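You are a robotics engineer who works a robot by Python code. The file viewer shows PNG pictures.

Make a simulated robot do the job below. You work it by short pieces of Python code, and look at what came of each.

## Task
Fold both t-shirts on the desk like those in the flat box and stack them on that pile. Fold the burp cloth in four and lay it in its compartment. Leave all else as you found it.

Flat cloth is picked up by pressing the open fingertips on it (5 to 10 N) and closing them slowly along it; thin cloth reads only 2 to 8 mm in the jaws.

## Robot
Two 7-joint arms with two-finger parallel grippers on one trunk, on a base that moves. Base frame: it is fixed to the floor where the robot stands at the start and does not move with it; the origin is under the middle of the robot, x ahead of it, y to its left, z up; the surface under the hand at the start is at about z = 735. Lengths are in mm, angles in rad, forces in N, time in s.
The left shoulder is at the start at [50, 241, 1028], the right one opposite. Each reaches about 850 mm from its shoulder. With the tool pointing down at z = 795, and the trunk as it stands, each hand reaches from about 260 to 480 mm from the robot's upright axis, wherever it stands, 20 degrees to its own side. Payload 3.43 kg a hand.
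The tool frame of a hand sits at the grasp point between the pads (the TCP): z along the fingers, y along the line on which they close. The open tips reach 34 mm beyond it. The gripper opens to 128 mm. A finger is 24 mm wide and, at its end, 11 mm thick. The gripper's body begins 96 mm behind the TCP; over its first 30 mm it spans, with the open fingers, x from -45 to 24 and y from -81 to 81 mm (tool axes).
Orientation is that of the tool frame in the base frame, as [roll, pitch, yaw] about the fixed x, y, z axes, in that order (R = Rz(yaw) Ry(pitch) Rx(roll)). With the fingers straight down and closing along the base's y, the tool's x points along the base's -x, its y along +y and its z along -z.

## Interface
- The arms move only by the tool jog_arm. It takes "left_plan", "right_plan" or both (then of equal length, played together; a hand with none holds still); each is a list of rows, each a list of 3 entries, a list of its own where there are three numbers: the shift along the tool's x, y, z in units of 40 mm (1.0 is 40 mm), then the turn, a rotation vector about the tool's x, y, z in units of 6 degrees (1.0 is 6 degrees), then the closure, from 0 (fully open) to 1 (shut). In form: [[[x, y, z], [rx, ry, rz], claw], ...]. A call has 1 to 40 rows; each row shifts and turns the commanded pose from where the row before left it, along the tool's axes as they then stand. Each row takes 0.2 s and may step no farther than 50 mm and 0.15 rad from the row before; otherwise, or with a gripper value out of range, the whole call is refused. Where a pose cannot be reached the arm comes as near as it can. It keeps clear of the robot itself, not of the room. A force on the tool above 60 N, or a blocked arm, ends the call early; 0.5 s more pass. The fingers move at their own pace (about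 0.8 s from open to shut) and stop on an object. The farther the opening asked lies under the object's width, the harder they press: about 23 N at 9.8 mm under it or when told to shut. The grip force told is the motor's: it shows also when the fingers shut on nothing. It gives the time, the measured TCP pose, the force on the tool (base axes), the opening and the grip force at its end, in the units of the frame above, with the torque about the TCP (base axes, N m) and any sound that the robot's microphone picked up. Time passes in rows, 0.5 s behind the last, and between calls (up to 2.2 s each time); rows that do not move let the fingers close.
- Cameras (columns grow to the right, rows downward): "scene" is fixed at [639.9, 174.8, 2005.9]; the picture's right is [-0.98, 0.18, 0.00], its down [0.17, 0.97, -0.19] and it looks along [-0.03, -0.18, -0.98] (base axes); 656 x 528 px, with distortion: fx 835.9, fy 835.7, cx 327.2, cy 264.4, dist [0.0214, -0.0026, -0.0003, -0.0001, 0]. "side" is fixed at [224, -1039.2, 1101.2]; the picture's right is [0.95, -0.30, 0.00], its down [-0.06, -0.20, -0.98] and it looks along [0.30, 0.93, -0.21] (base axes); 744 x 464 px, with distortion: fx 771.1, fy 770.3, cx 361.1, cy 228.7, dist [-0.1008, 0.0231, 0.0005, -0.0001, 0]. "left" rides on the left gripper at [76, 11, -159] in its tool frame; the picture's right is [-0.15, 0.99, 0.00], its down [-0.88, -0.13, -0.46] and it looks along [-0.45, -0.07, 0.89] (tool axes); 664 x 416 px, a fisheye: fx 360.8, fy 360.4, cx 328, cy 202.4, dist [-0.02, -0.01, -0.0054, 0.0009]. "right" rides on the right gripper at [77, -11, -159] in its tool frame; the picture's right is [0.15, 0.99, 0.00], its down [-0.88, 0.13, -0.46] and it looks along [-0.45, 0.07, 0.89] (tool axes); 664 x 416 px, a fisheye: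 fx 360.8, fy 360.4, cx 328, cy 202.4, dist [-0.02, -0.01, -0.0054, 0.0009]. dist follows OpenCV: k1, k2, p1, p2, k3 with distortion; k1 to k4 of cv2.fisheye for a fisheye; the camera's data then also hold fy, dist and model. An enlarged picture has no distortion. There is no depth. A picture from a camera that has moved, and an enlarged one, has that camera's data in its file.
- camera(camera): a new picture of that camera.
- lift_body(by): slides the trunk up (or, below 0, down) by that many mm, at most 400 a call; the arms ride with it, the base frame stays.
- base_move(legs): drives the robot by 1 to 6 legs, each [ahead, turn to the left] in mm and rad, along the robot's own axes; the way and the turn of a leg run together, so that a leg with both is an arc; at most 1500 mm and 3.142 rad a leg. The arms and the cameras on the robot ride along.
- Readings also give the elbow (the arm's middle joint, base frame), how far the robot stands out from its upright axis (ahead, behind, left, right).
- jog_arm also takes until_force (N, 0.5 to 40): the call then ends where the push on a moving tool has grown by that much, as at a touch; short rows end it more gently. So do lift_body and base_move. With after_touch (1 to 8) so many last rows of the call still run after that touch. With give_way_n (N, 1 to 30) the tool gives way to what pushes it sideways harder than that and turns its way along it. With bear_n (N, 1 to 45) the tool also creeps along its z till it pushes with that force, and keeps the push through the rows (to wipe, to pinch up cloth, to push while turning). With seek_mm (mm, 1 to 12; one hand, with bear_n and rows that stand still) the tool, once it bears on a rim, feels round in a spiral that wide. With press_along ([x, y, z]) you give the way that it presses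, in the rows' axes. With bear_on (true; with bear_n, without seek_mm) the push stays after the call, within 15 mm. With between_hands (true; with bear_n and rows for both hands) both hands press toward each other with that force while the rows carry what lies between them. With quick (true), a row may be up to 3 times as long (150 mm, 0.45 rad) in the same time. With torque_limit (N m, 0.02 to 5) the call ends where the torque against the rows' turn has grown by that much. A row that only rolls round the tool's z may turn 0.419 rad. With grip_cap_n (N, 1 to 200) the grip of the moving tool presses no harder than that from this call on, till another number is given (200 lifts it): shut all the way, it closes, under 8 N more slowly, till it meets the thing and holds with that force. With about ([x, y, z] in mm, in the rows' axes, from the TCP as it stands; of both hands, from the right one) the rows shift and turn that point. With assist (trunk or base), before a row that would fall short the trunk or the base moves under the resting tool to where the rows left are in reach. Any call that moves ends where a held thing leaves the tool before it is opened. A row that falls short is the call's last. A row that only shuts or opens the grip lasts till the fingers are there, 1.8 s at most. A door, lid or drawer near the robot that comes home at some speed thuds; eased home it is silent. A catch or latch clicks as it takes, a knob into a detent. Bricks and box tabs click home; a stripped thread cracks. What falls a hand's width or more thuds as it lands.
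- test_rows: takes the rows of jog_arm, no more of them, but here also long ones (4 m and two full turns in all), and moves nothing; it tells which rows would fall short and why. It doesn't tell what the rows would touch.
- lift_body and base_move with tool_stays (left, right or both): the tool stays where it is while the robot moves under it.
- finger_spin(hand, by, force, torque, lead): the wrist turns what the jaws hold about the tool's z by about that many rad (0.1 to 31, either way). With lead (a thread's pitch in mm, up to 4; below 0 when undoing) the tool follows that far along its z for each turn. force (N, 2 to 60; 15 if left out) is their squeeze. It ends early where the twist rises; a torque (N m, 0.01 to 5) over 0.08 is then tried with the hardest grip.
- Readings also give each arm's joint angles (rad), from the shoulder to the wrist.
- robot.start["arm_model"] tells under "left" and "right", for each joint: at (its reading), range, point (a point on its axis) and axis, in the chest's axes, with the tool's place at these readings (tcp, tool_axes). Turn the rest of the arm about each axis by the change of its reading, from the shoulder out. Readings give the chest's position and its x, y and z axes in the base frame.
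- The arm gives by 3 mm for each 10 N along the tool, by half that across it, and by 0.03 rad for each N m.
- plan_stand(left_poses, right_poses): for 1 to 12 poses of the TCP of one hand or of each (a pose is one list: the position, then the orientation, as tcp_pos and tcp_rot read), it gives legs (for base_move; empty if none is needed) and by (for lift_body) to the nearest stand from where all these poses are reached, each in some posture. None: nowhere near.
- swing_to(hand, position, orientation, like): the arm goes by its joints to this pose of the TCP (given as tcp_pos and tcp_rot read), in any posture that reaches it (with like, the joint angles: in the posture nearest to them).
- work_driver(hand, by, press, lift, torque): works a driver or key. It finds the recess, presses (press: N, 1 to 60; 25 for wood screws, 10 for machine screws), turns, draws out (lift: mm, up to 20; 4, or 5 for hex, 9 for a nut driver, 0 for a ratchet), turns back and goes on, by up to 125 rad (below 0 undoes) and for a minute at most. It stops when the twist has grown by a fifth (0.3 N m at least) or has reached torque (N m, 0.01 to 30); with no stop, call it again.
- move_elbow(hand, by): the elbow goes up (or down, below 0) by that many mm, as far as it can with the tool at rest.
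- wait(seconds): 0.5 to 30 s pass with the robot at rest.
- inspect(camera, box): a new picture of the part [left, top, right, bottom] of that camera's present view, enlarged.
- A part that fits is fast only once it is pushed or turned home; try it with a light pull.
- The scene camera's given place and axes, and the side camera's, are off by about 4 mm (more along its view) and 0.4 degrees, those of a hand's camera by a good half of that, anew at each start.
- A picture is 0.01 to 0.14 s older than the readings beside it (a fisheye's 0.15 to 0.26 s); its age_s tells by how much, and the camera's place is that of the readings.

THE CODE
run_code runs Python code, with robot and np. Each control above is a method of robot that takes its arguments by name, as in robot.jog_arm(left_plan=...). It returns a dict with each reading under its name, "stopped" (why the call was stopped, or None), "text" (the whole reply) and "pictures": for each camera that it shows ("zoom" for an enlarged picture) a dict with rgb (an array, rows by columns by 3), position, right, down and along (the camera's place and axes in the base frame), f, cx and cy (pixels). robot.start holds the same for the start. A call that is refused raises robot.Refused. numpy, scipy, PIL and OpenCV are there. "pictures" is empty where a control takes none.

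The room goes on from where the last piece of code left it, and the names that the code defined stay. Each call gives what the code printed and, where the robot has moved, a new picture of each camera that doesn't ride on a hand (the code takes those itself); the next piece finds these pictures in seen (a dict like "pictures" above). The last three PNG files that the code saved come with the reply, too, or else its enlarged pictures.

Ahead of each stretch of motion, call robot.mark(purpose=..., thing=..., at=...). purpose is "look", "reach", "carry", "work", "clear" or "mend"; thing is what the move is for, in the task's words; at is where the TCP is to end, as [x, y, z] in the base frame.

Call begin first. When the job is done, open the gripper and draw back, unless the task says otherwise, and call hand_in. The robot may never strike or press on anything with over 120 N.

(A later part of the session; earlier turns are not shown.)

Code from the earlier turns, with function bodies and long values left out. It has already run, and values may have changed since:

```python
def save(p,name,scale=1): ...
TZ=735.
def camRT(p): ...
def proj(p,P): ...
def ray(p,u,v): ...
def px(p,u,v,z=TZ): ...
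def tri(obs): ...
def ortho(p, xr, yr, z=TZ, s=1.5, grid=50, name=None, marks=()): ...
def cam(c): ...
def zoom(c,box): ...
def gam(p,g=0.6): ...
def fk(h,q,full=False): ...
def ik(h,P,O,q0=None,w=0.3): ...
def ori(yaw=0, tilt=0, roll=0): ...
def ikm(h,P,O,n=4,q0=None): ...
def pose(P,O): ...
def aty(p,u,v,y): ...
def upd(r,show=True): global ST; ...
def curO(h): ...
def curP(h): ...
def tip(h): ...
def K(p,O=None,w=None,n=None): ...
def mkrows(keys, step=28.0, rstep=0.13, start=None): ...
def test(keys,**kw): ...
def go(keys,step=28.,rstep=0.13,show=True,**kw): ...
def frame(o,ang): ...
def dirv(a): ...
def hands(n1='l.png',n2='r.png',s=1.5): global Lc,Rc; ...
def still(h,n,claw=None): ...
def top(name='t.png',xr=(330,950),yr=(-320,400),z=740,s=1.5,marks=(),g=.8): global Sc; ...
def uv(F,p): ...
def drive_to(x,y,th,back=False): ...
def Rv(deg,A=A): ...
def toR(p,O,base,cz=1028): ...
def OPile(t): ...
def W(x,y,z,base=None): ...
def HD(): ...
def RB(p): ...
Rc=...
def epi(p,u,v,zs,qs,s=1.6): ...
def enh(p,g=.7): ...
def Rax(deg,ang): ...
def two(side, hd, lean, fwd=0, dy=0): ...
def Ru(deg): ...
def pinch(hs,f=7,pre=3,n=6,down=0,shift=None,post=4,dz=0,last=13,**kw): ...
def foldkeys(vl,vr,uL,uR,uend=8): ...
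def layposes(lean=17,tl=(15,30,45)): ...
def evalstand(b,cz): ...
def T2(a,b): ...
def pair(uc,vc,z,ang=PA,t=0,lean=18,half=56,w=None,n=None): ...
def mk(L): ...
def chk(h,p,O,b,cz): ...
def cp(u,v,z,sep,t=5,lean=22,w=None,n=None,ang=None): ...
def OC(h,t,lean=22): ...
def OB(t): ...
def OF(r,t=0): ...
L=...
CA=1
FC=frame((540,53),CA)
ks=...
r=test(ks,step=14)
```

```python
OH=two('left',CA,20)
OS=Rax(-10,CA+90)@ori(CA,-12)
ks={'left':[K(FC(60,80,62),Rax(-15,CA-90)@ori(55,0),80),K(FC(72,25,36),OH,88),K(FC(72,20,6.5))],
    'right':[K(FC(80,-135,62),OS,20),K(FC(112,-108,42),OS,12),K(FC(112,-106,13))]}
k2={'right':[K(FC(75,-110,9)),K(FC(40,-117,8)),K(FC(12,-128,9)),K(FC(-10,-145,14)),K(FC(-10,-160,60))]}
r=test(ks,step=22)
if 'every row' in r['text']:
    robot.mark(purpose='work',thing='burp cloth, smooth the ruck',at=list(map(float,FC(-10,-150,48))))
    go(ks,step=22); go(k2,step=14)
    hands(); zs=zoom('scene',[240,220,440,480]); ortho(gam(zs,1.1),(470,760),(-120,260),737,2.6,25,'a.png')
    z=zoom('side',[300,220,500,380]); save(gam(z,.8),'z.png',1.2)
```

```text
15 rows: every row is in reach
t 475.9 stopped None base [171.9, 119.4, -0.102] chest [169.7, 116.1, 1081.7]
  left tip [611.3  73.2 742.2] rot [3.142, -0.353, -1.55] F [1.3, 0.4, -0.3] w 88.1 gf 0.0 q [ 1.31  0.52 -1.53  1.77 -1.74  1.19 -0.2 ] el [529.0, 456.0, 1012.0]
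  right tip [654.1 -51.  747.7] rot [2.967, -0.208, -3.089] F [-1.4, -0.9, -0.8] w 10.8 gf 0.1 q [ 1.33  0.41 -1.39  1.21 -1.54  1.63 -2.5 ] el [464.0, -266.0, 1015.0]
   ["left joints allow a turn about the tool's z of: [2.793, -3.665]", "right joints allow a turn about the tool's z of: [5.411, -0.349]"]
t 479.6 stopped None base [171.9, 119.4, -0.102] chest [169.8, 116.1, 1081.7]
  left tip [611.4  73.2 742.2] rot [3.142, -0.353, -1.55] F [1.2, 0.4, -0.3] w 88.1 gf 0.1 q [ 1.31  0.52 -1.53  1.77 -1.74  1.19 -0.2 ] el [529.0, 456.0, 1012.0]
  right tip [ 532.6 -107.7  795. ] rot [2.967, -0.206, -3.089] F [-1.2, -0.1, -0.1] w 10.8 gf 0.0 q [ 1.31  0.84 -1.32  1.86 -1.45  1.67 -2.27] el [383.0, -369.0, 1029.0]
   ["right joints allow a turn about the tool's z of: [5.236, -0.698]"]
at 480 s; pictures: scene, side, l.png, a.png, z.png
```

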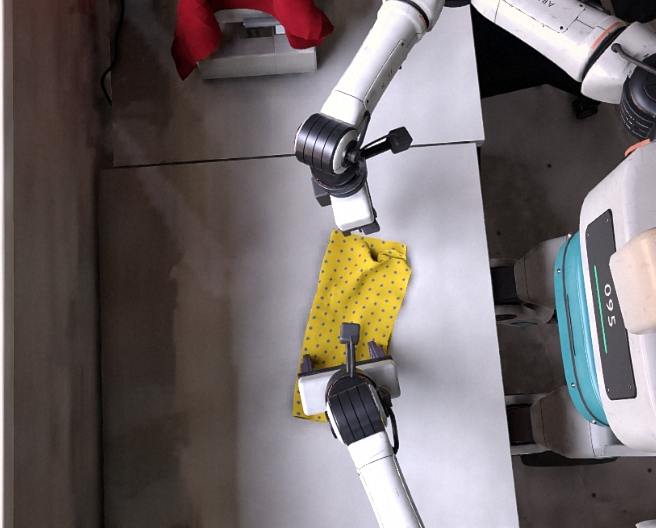

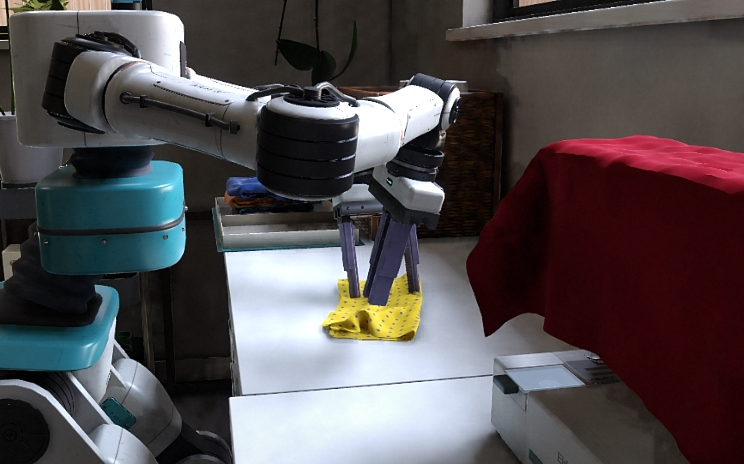

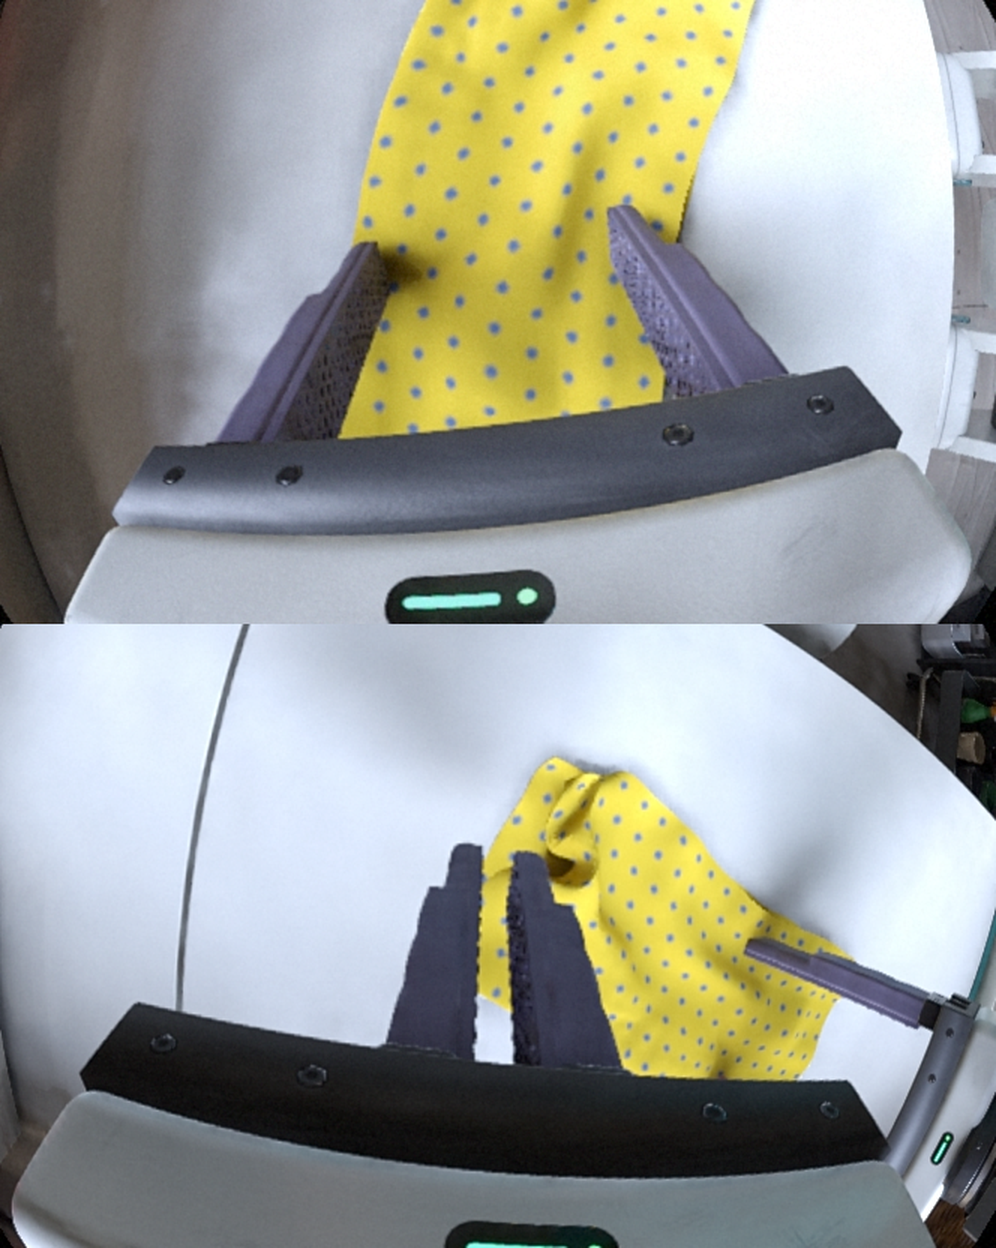

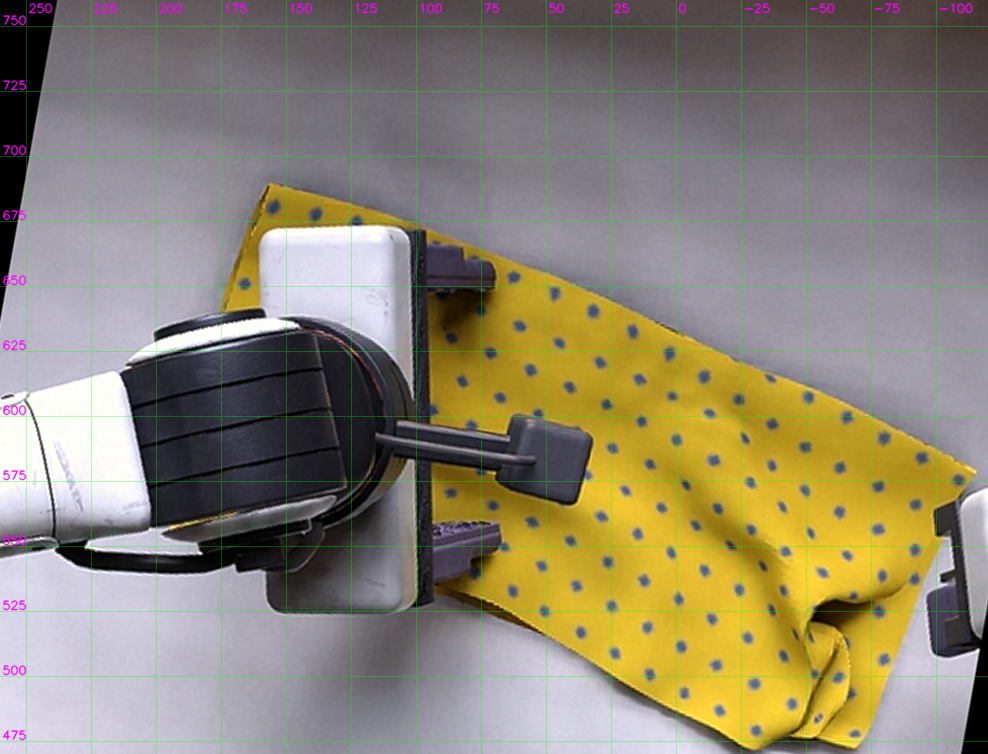

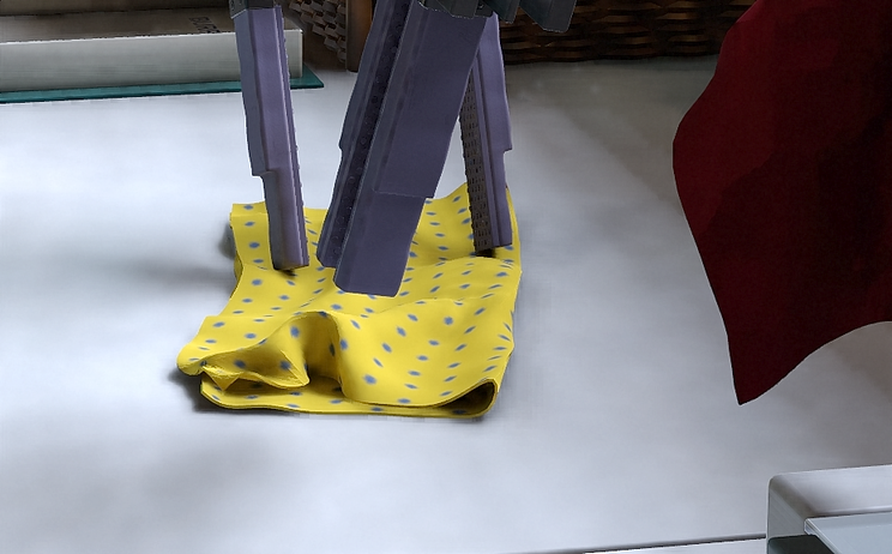

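```python
zs=zoom('scene',[325,220,425,300]); ortho(gam(zs,1.1),(455,600),(-130,20),745,6,25,'a.png')
z2=zoom('right',[300,70,440,210]); save(gam(z2,1.1),'b.png',1.4)
z=zoom('side',[315,290,425,350]); save(gam(z,.8),'z.png',1.2)
```

```text
at 480 s; pictures: a.png, b.png, z.png
```

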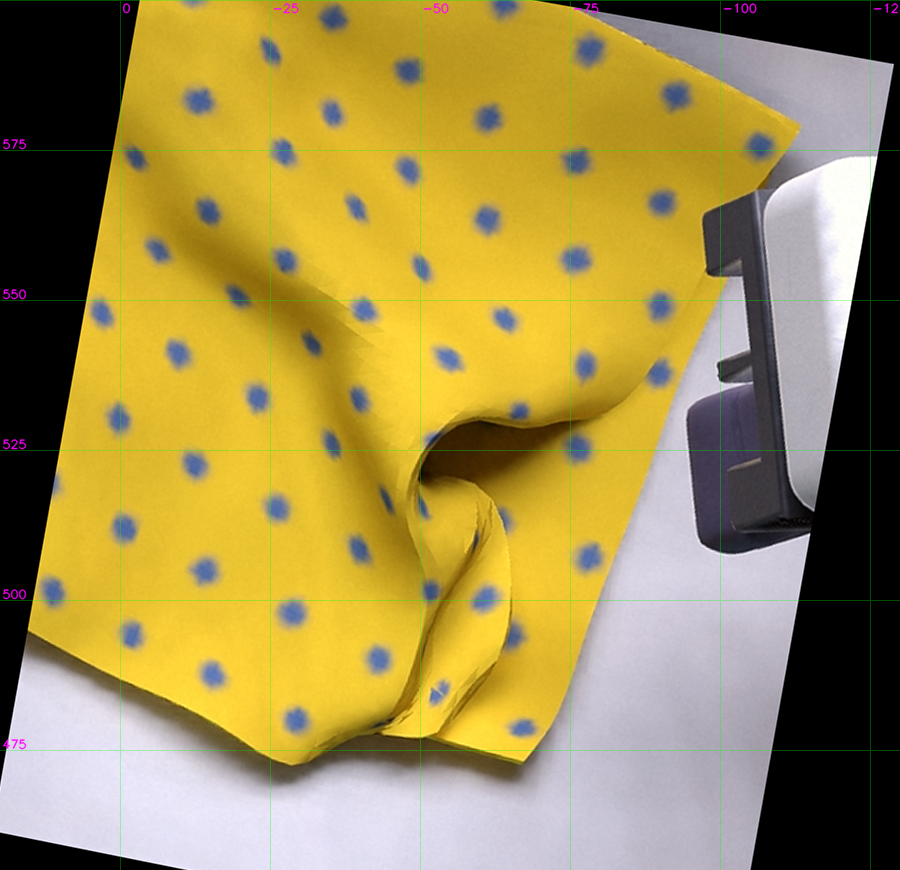

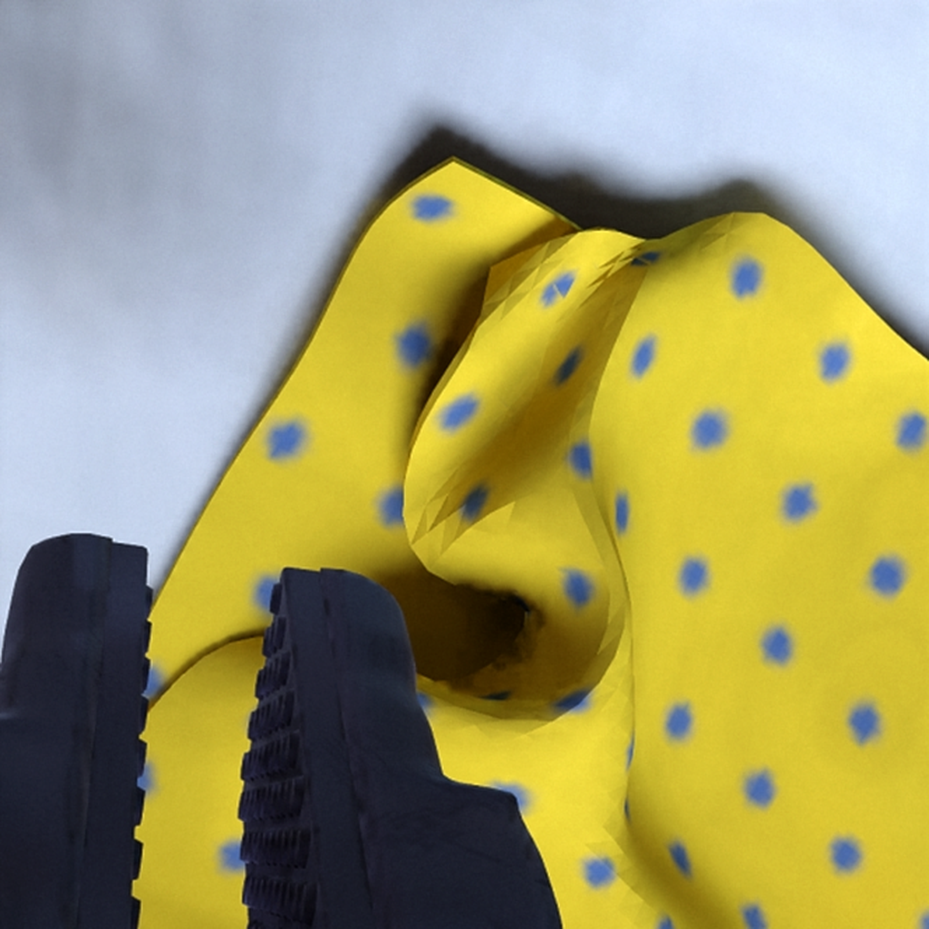

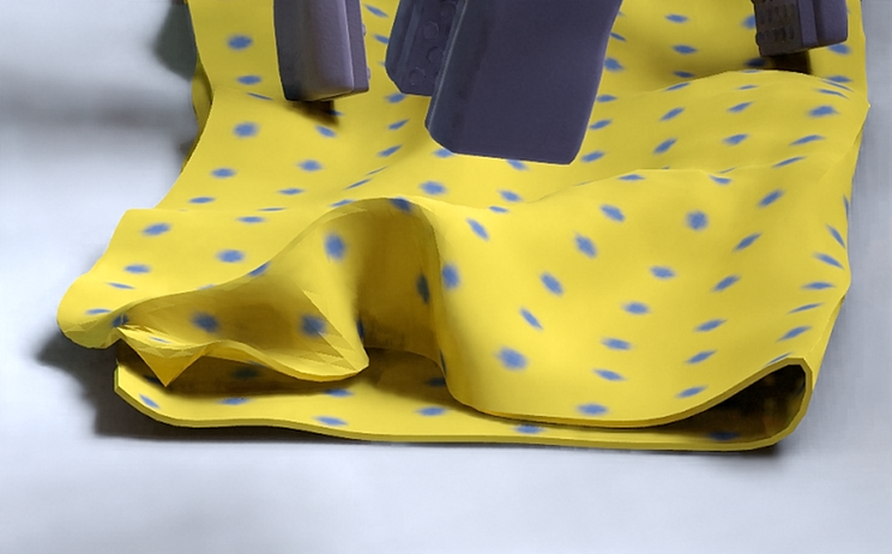

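```python
CA=-22; FD=frame((582,39),CA)
OP=ori(-15,0)
robot.mark(purpose='work',thing='burp cloth, press the ruck flat',at=[524,-50,773])
kA={'right':[K([528,-52,TZ+48],OP,12),K([524,-50,TZ+5],n=4),K([524,-50,TZ+4],n=2),K([526,-48,TZ+55])],
    'left':[K([606,95,TZ+60]),K([570,250,TZ+130],two('left',-10,15),44),K([545,320,TZ+150]),K([535,345,TZ+155])]}
ORe=Rax(-4,CA-90)@ori(CA,0)
kB={'right':[K(FD(-5,70,70),ORe,56),K(FD(-5,128,48))]}
r=test({'right':kA['right']+kB['right']+[K(FD(-5,130,5))],'left':kA['left']+[kA['left'][-1]]*3},step=26)
if 'every row' in r['text']:
    go(kA,step=26,show=False)
    robot.mark(purpose='reach',thing='left end of the burp cloth',at=list(map(float,FD(-5,130,44))))
    go(kB,step=26)
    hands(); zs=zoom('scene',[260,210,440,460]); ortho(gam(zs,1.1),(450,730),(-140,240),737,2.6,25,'a.png')
```

```text
28 rows: every row is in reach
t 485.7 stopped None base [171.9, 119.4, -0.102] chest [169.7, 116.1, 1084.1]
  left tip [535.4 345.2 889.6] rot [3.138, -0.265, -1.745] F [0.4, -0.3, -2.3] w 43.7 gf 0.1 q [ 1.5   1.36 -1.26  2.18 -1.24  1.6  -0.78] el [360.0, 639.0, 1085.0]
  right tip [624.5 160.1 782.5] rot [-3.07, 0.003, 2.763] F [0.0, 0.2, -0.6] w 55.9 gf 0.1 q [ 1.44 -0.16 -1.5   1.14 -1.73  1.67 -1.58] el [499.0, -92.0, 1046.0]
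   ["right joints allow a turn about the tool's z of: [4.712, -1.396]"]
at 486 s; pictures: scene, side, l.png, a.png
```

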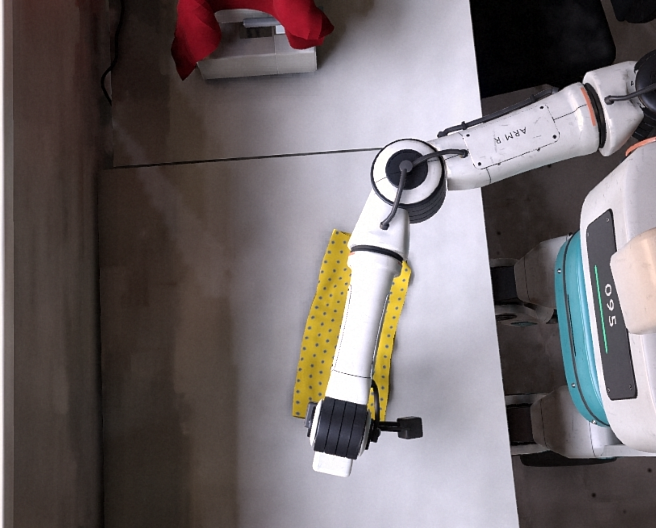

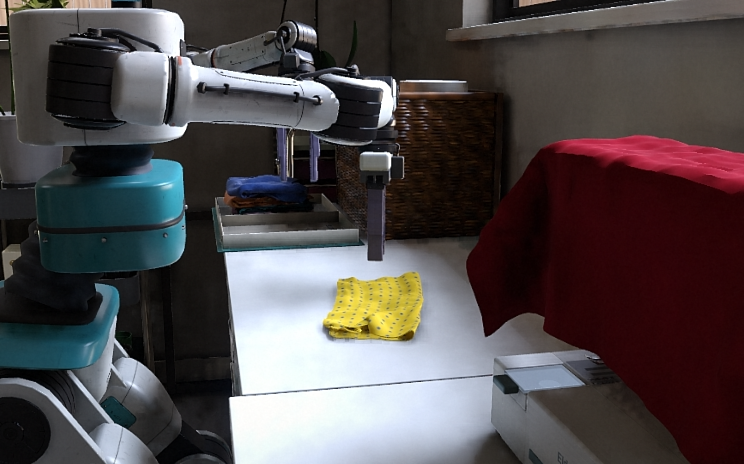

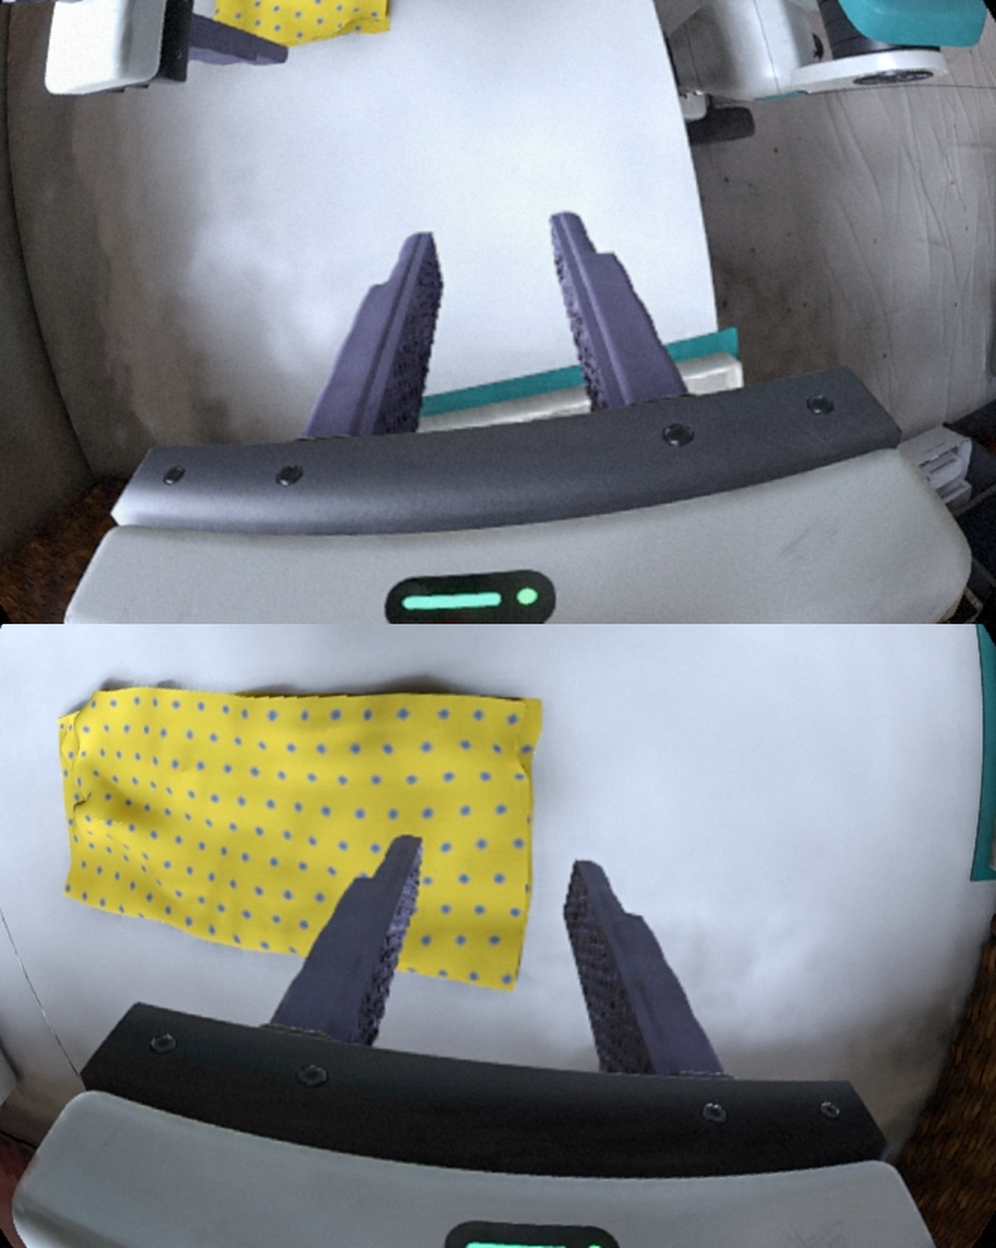

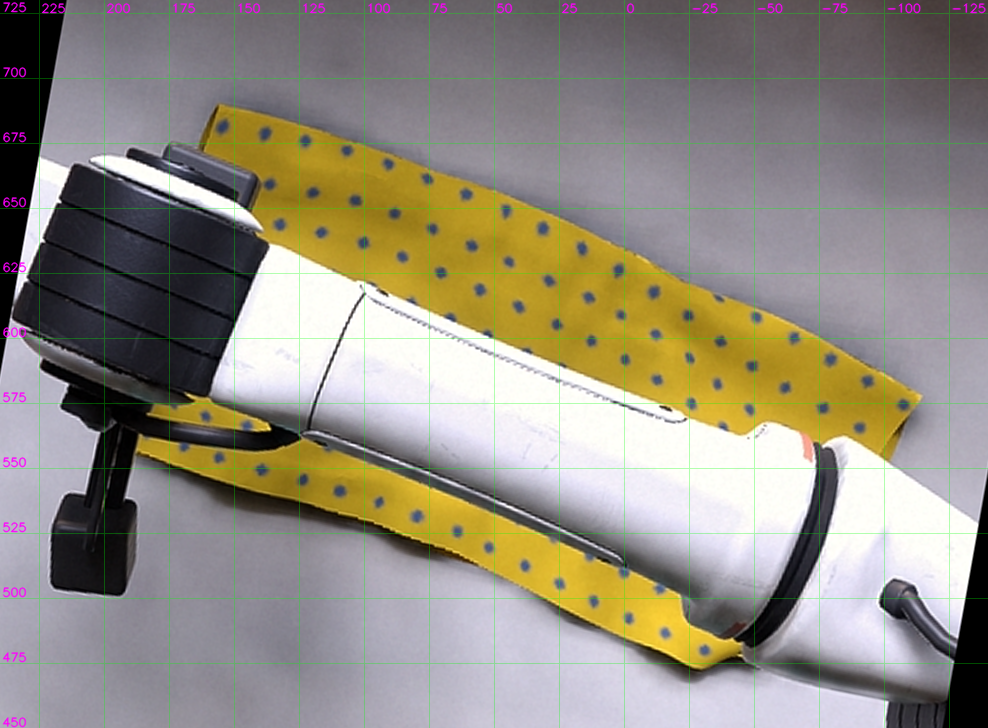

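```python
P={nm:px(Rc,u/1.5,(v-624)/1.5,z_) for nm,(u,v,z_) in dict(NL=(541,700,742),FL=(514,991,742),ML=(533,835,738),NR=(59,718,742),FR=(67,891,744)).items()}
for k,v in P.items(): print(k,v.round(0),uv(FD,v))
um=(uv(FD,P['NL'])[0]+uv(FD,P['FL'])[0])/2-5; ve=uv(FD,P['ML'])[1]
d=P['FL']-P['NL']; ea=np.degrees(np.arctan2(d[1],d[0])); print(um,ve,ea)
ORe=Rax(-4,ea-90)@ori(ea,0)
ks={'right':[K(FD(um,ve-14,11),ORe,54)]}
r=test(ks)
if 'every row' in r['text']:
    go(ks,step=18,show=False); hands(); save(Rc,'a.png',1.5)
    pinch(['right'],f=8,down=6,shift={'right':-20},n=7,last=20,post=5)
    t0=uv(FD,tip('right')); print(t0)
    hands(); z=zoom('side',[310,230,450,340]); save(gam(z,.8),'z.png',1.2)
```

```text
NL [563. 192. 742.] [-74.6 135. ]
FL [702. 150. 742.] [ 69.4 147.9]
ML [623. 176. 738.] [-13.  142.3]
NR [478. -74. 742.] [ -53.8 -143.7]
FR [ 583. -122.  744.] [  60.7 -148.6]
-7.599999999999994 142.3 -16.902394510549257
2 rows: every row is in reach
t 490.6 stopped None base [171.9, 119.4, -0.102] chest [169.2, 116.2, 1084.1]
  left tip [535.  345.3 889.8] rot [3.138, -0.265, -1.745] F [0.3, 0.6, -3.2] w 43.7 gf 0.0 q [ 1.5   1.36 -1.26  2.18 -1.24  1.6  -0.78] el [360.0, 639.0, 1085.0]
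  right tip [617.5 141.8 736.7] rot [-3.08, -0.003, 2.848] F [-0.4, 1.9, 8.1] w 6.2 gf 13.1 q [ 1.37 -0.09 -1.56  1.22 -1.77  1.59 -1.65] el [498.0, -115.0, 1022.0]
   ["right joints allow a turn about the tool's z of: [4.887, -1.222]"]
[ -5.6 108.6]
at 491 s; pictures: scene, side, a.png, l.png, z.png
```

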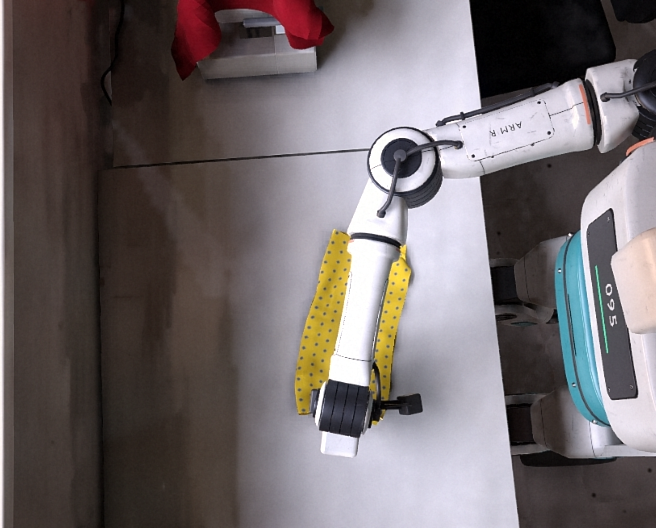

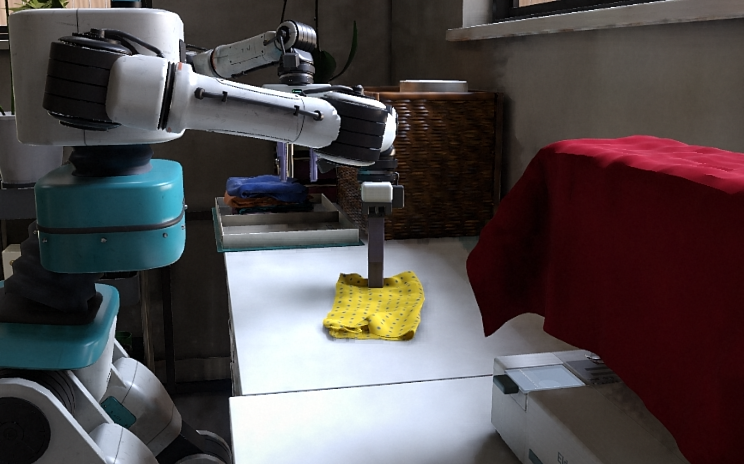

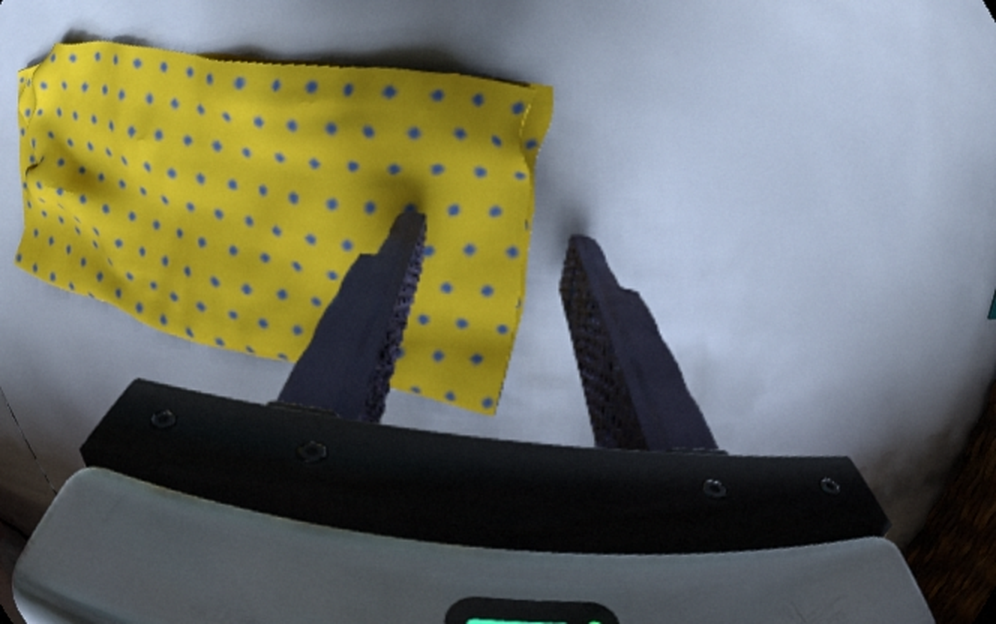

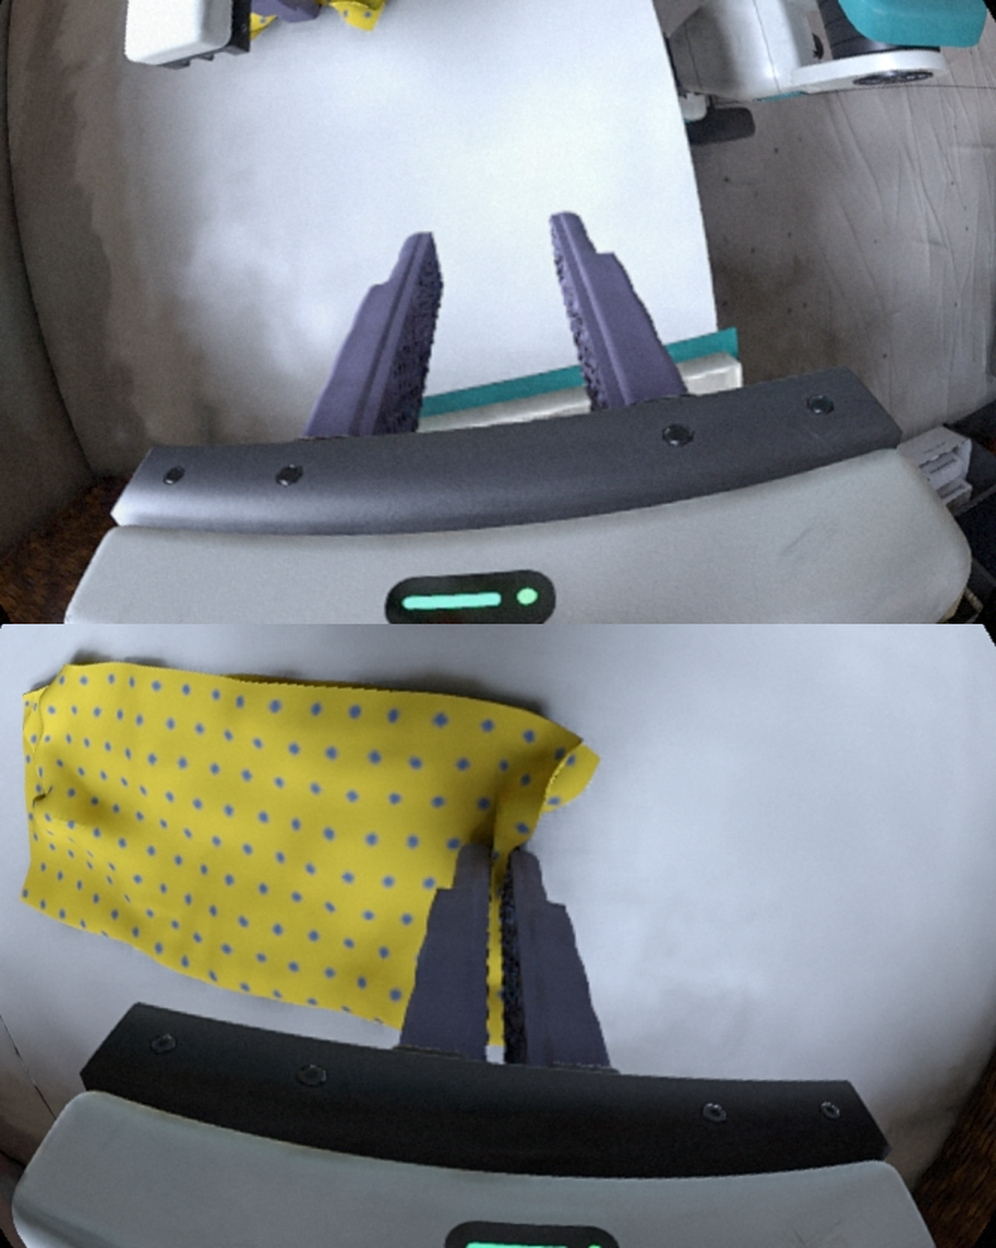

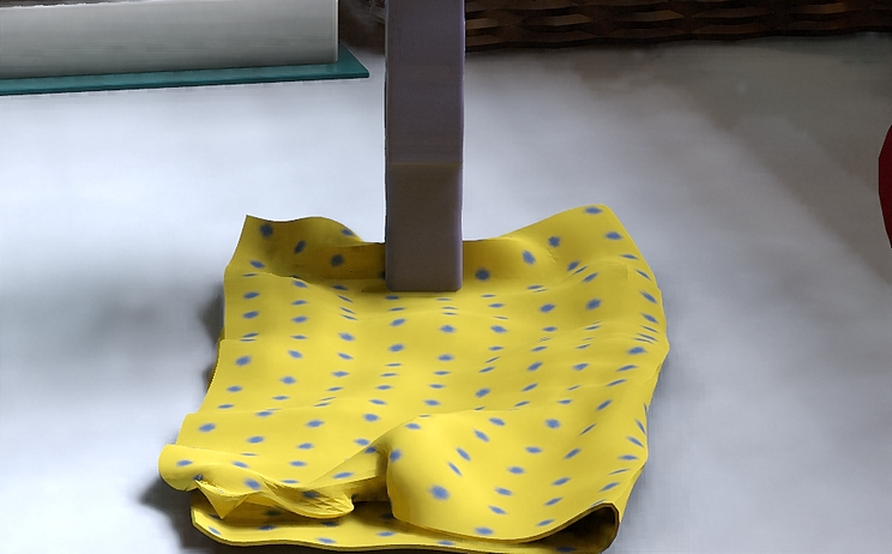

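```python
def OG(r,a=CA): return Rax(-r,a+90)@ori(a,0)
robot.mark(purpose='work',thing='burp cloth, second fold',at=list(map(float,FD(1,-132,50))))
go({'right':[K(FD(-5,102,33),OG(0,-18)),K(FD(-4,80,69),OG(6,-19))]},step=18)
hands(); z=zoom('side',[310,200,450,330]); save(gam(z,.8),'z.png',1.2)
```

```text
t 492.1 stopped None base [171.9, 119.4, -0.102] chest [169.9, 116.4, 1084.1]
  left tip [535.5 345.5 889.5] rot [3.136, -0.265, -1.744] F [1.2, 0.1, -2.4] w 43.7 gf 0.0 q [ 1.5   1.36 -1.26  2.18 -1.24  1.6  -0.78] el [360.0, 639.0, 1085.0]
  right tip [607.9 114.3 800.2] rot [3.044, -0.002, 2.806] F [-0.7, -0.2, -1.2] w 5.3 gf 22.7 q [ 1.42  0.16 -1.44  1.56 -1.72  1.58 -1.53] el [495.0, -191.0, 1041.0]
   ["right joints allow a turn about the tool's z of: [4.712, -1.396]"]
at 492 s; pictures: scene, side, l.png, z.png
```

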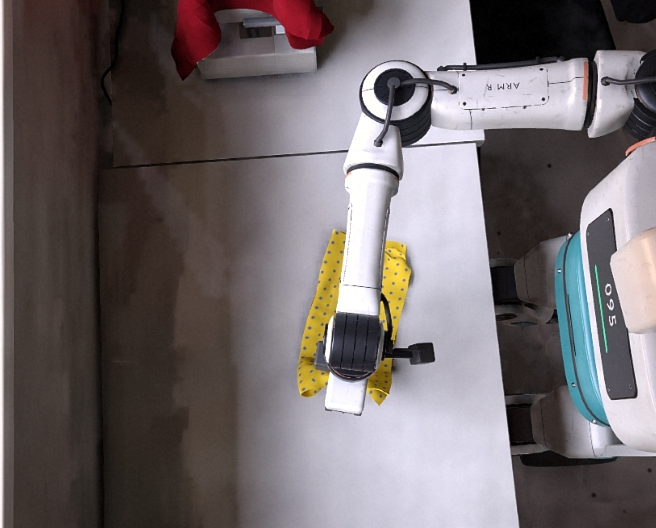

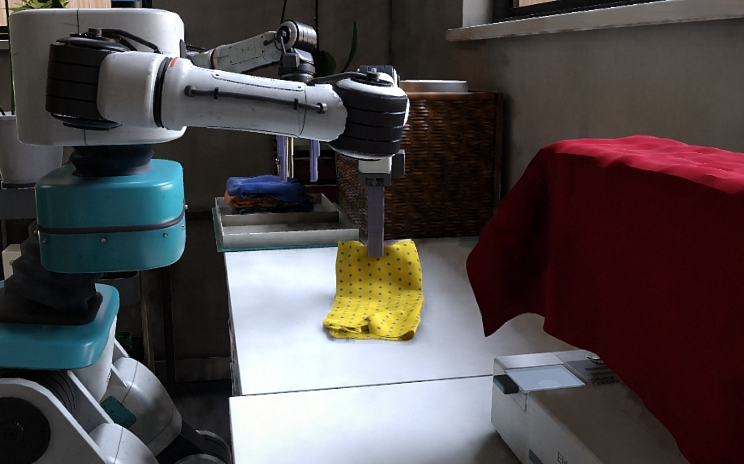

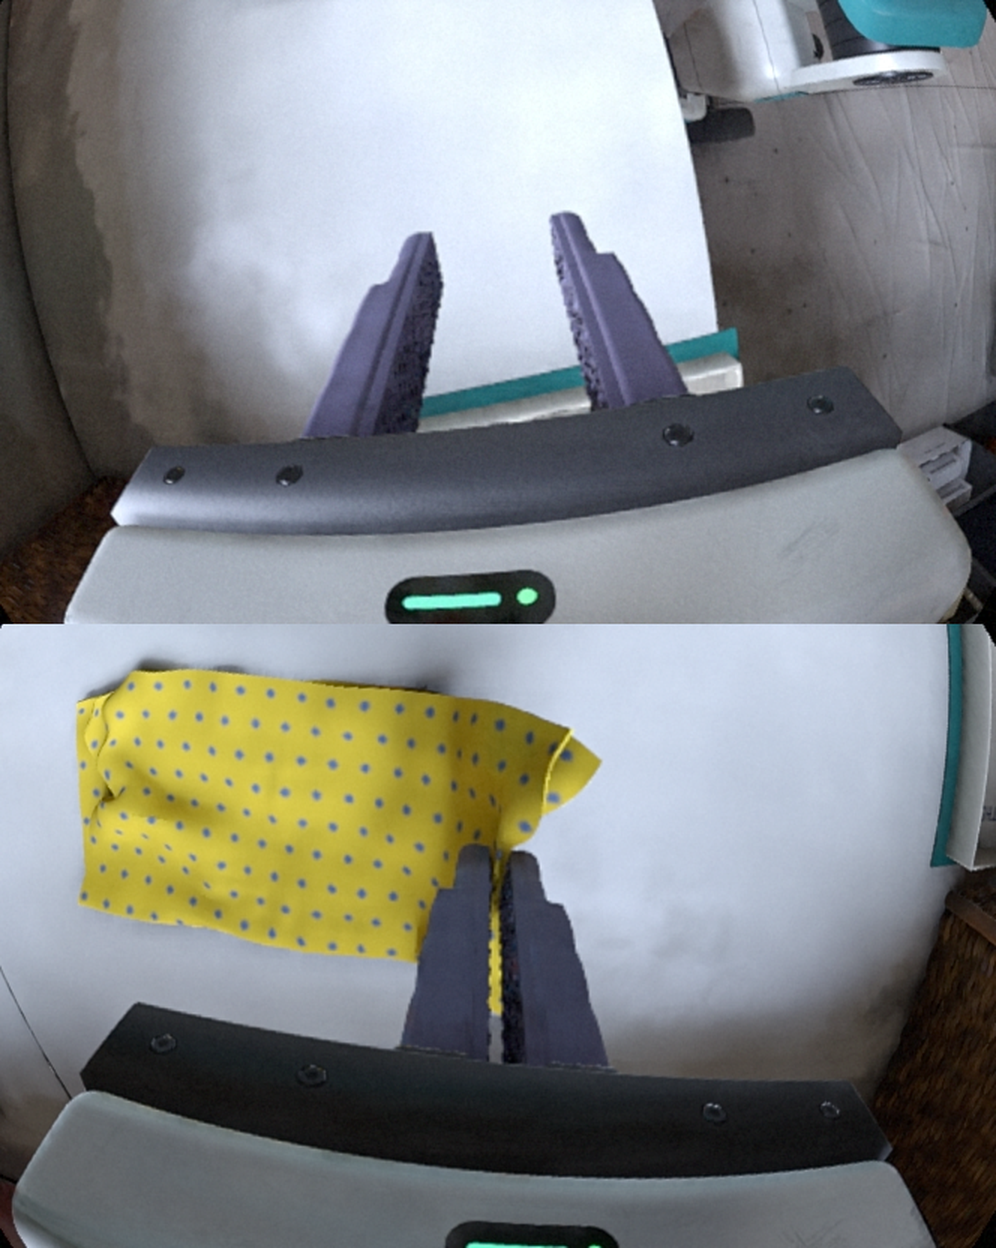

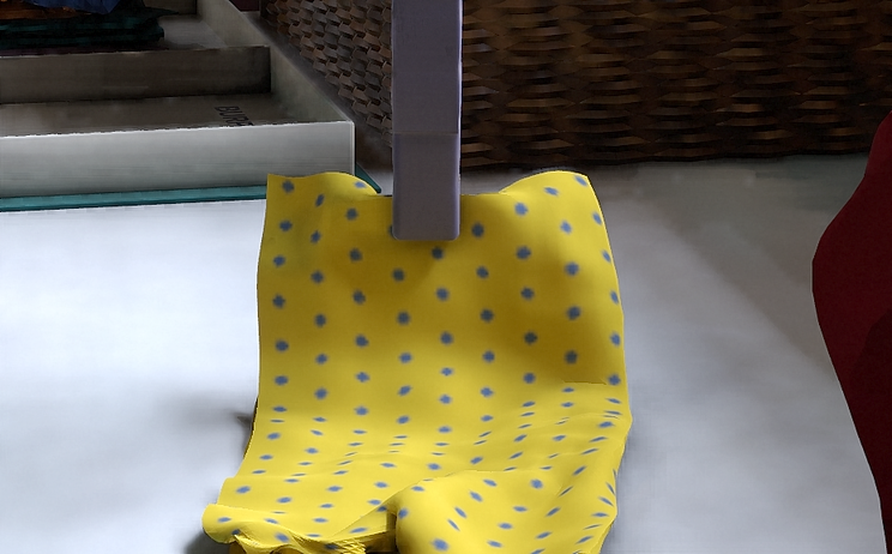

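```python
ks={'right':[K(FD(-3,45,92),OG(14,-20)),K(FD(-2,-2,100),OG(24,-21)),K(FD(-1,-52,85),OG(34,-22)),K(FD(0,-90,54),OG(42,-23)),K(FD(1,-107,32),OG(45,-24))]}
r=test(ks,step=18)
if 'every row' in r['text']:
    go(ks,step=18)
    hands(); zs=zoom('scene',[280,200,450,380]); ortho(gam(zs,1.1),(450,680),(-160,110),737,3.4,25,'a.png')
```

```text
14 rows: every row is in reach
t 495.4 stopped None base [171.9, 119.4, -0.102] chest [169.8, 116.2, 1084.1]
  left tip [535.5 345.3 889.5] rot [3.136, -0.265, -1.745] F [1.7, 0.3, -1.6] w 43.7 gf 0.0 q [ 1.5   1.36 -1.26  2.18 -1.24  1.6  -0.78] el [360.0, 639.0, 1085.0]
  right tip [543.2 -61.2 766.7] rot [2.358, 0.003, 2.724] F [-0.4, 0.2, -2.1] w 5.1 gf 23.4 q [ 0.83  1.29 -1.22  2.18 -1.52  0.68 -2.17] el [243.0, -429.0, 1019.0]
   ["right joints allow a turn about the tool's z of: [5.061, -0.698]"]
at 495 s; pictures: scene, side, l.png, a.png
```

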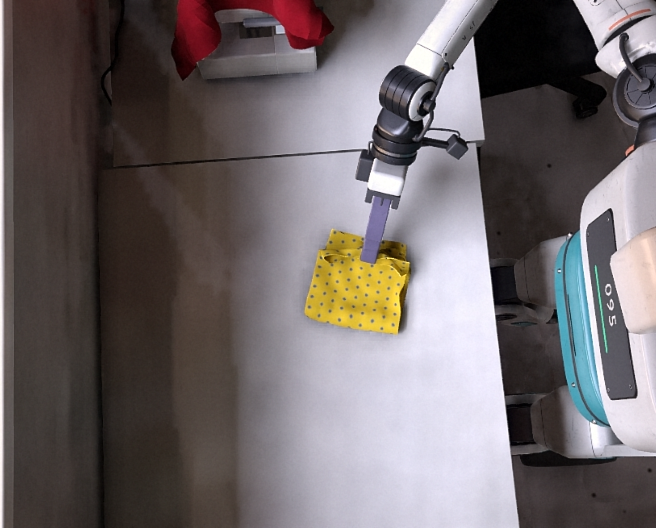

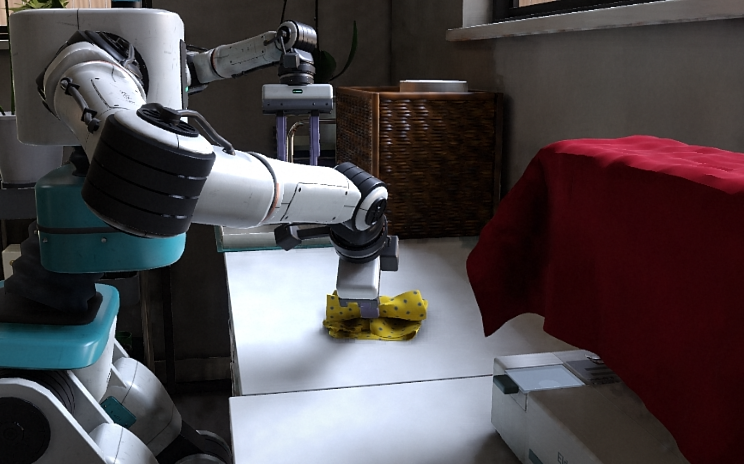

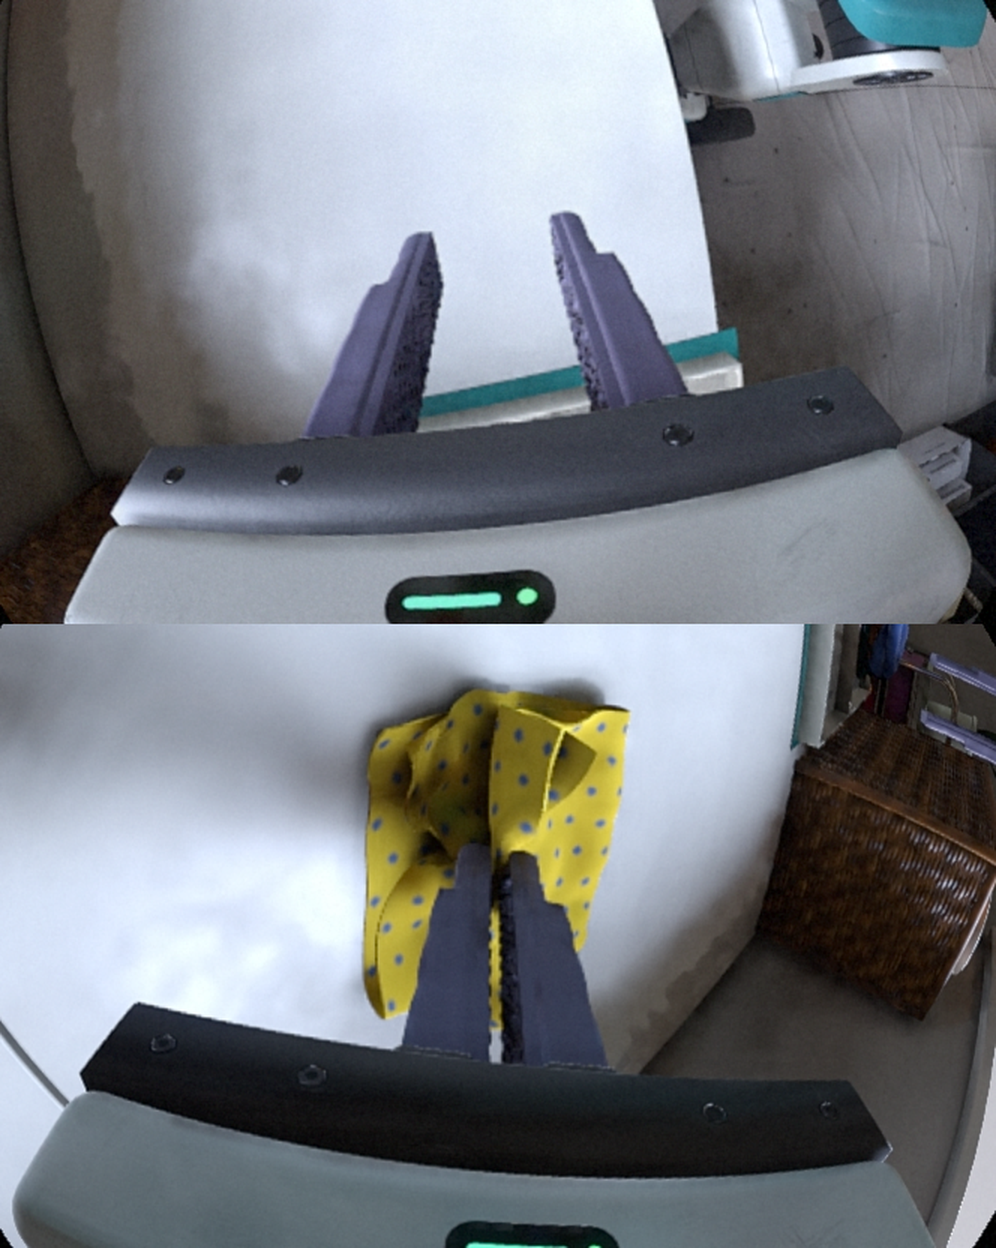

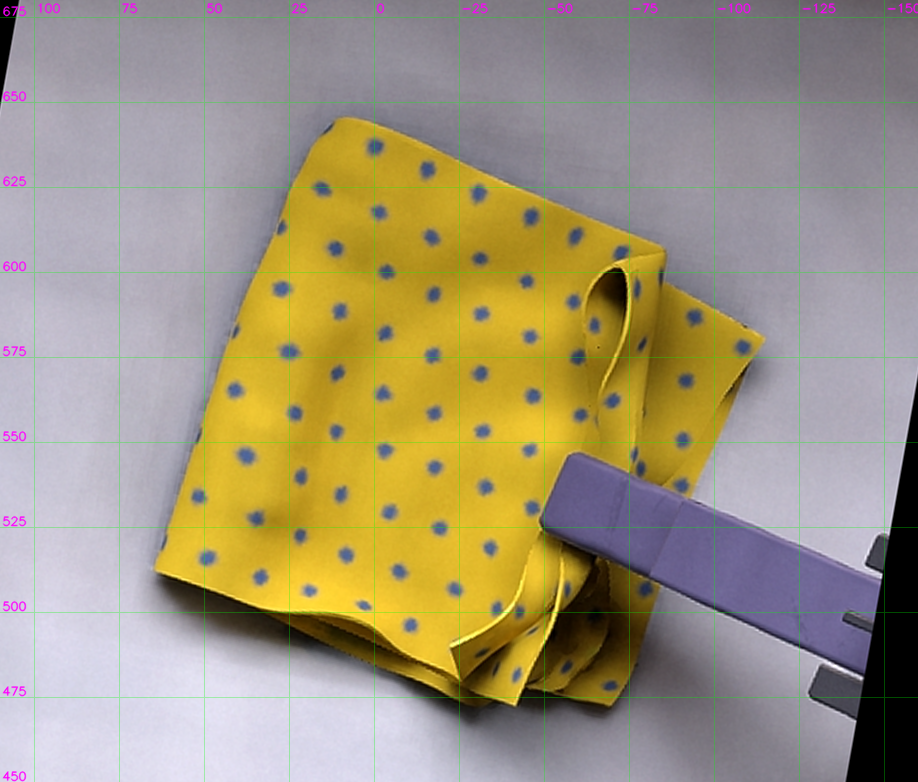

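```python
ks={'right':[K(FD(-3,-110,31),OG(40,-24)),K(FD(-3,-118,30),OG(28,-24),26,3),K(FD(-3,-138,26),OG(16,-24)),K(FD(-2,-172,23),OG(8,-24)),K(FD(5,-205,80),OG(6,-20),40),K([520,-215,TZ+170],ori(-15,4))]}
r=test(ks,step=14)
if 'every row' in r['text']:
    robot.mark(purpose='clear',thing='burp cloth end',at=[520,-215,939])
    go({'right':ks['right'][:4]},step=12,show=False); go({'right':ks['right'][4:]},step=28)
    hands(); zs=zoom('scene',[280,200,450,380]); ortho(gam(zs,1.1),(450,680),(-160,110),737,3.4,25,'a.png')
    z=zoom('side',[305,260,445,360]); save(gam(z,.8),'z.png',1.2)
```

```text
22 rows: every row is in reach
t 499.7 stopped None base [171.9, 119.4, -0.102] chest [169.8, 116.1, 1083.4]
  left tip [535.5 345.2 889.6] rot [3.138, -0.265, -1.745] F [1.9, -0.1, -1.4] w 43.7 gf 0.0 q [ 1.51  1.36 -1.26  2.18 -1.24  1.6  -0.78] el [360.0, 639.1, 1084.0]
  right tip [ 520.2 -214.9  905.4] rot [3.14, 0.068, 2.876] F [-0.6, 0.2, -0.6] w 40.2 gf 0.1 q [ 1.46  1.14 -1.11  2.12 -1.48  1.87 -2.01] el [308.0, -418.0, 1076.0]
   ["right joints allow a turn about the tool's z of: [4.887, -0.873]"]
at 500 s; pictures: scene, side, l.png, a.png, z.png
```

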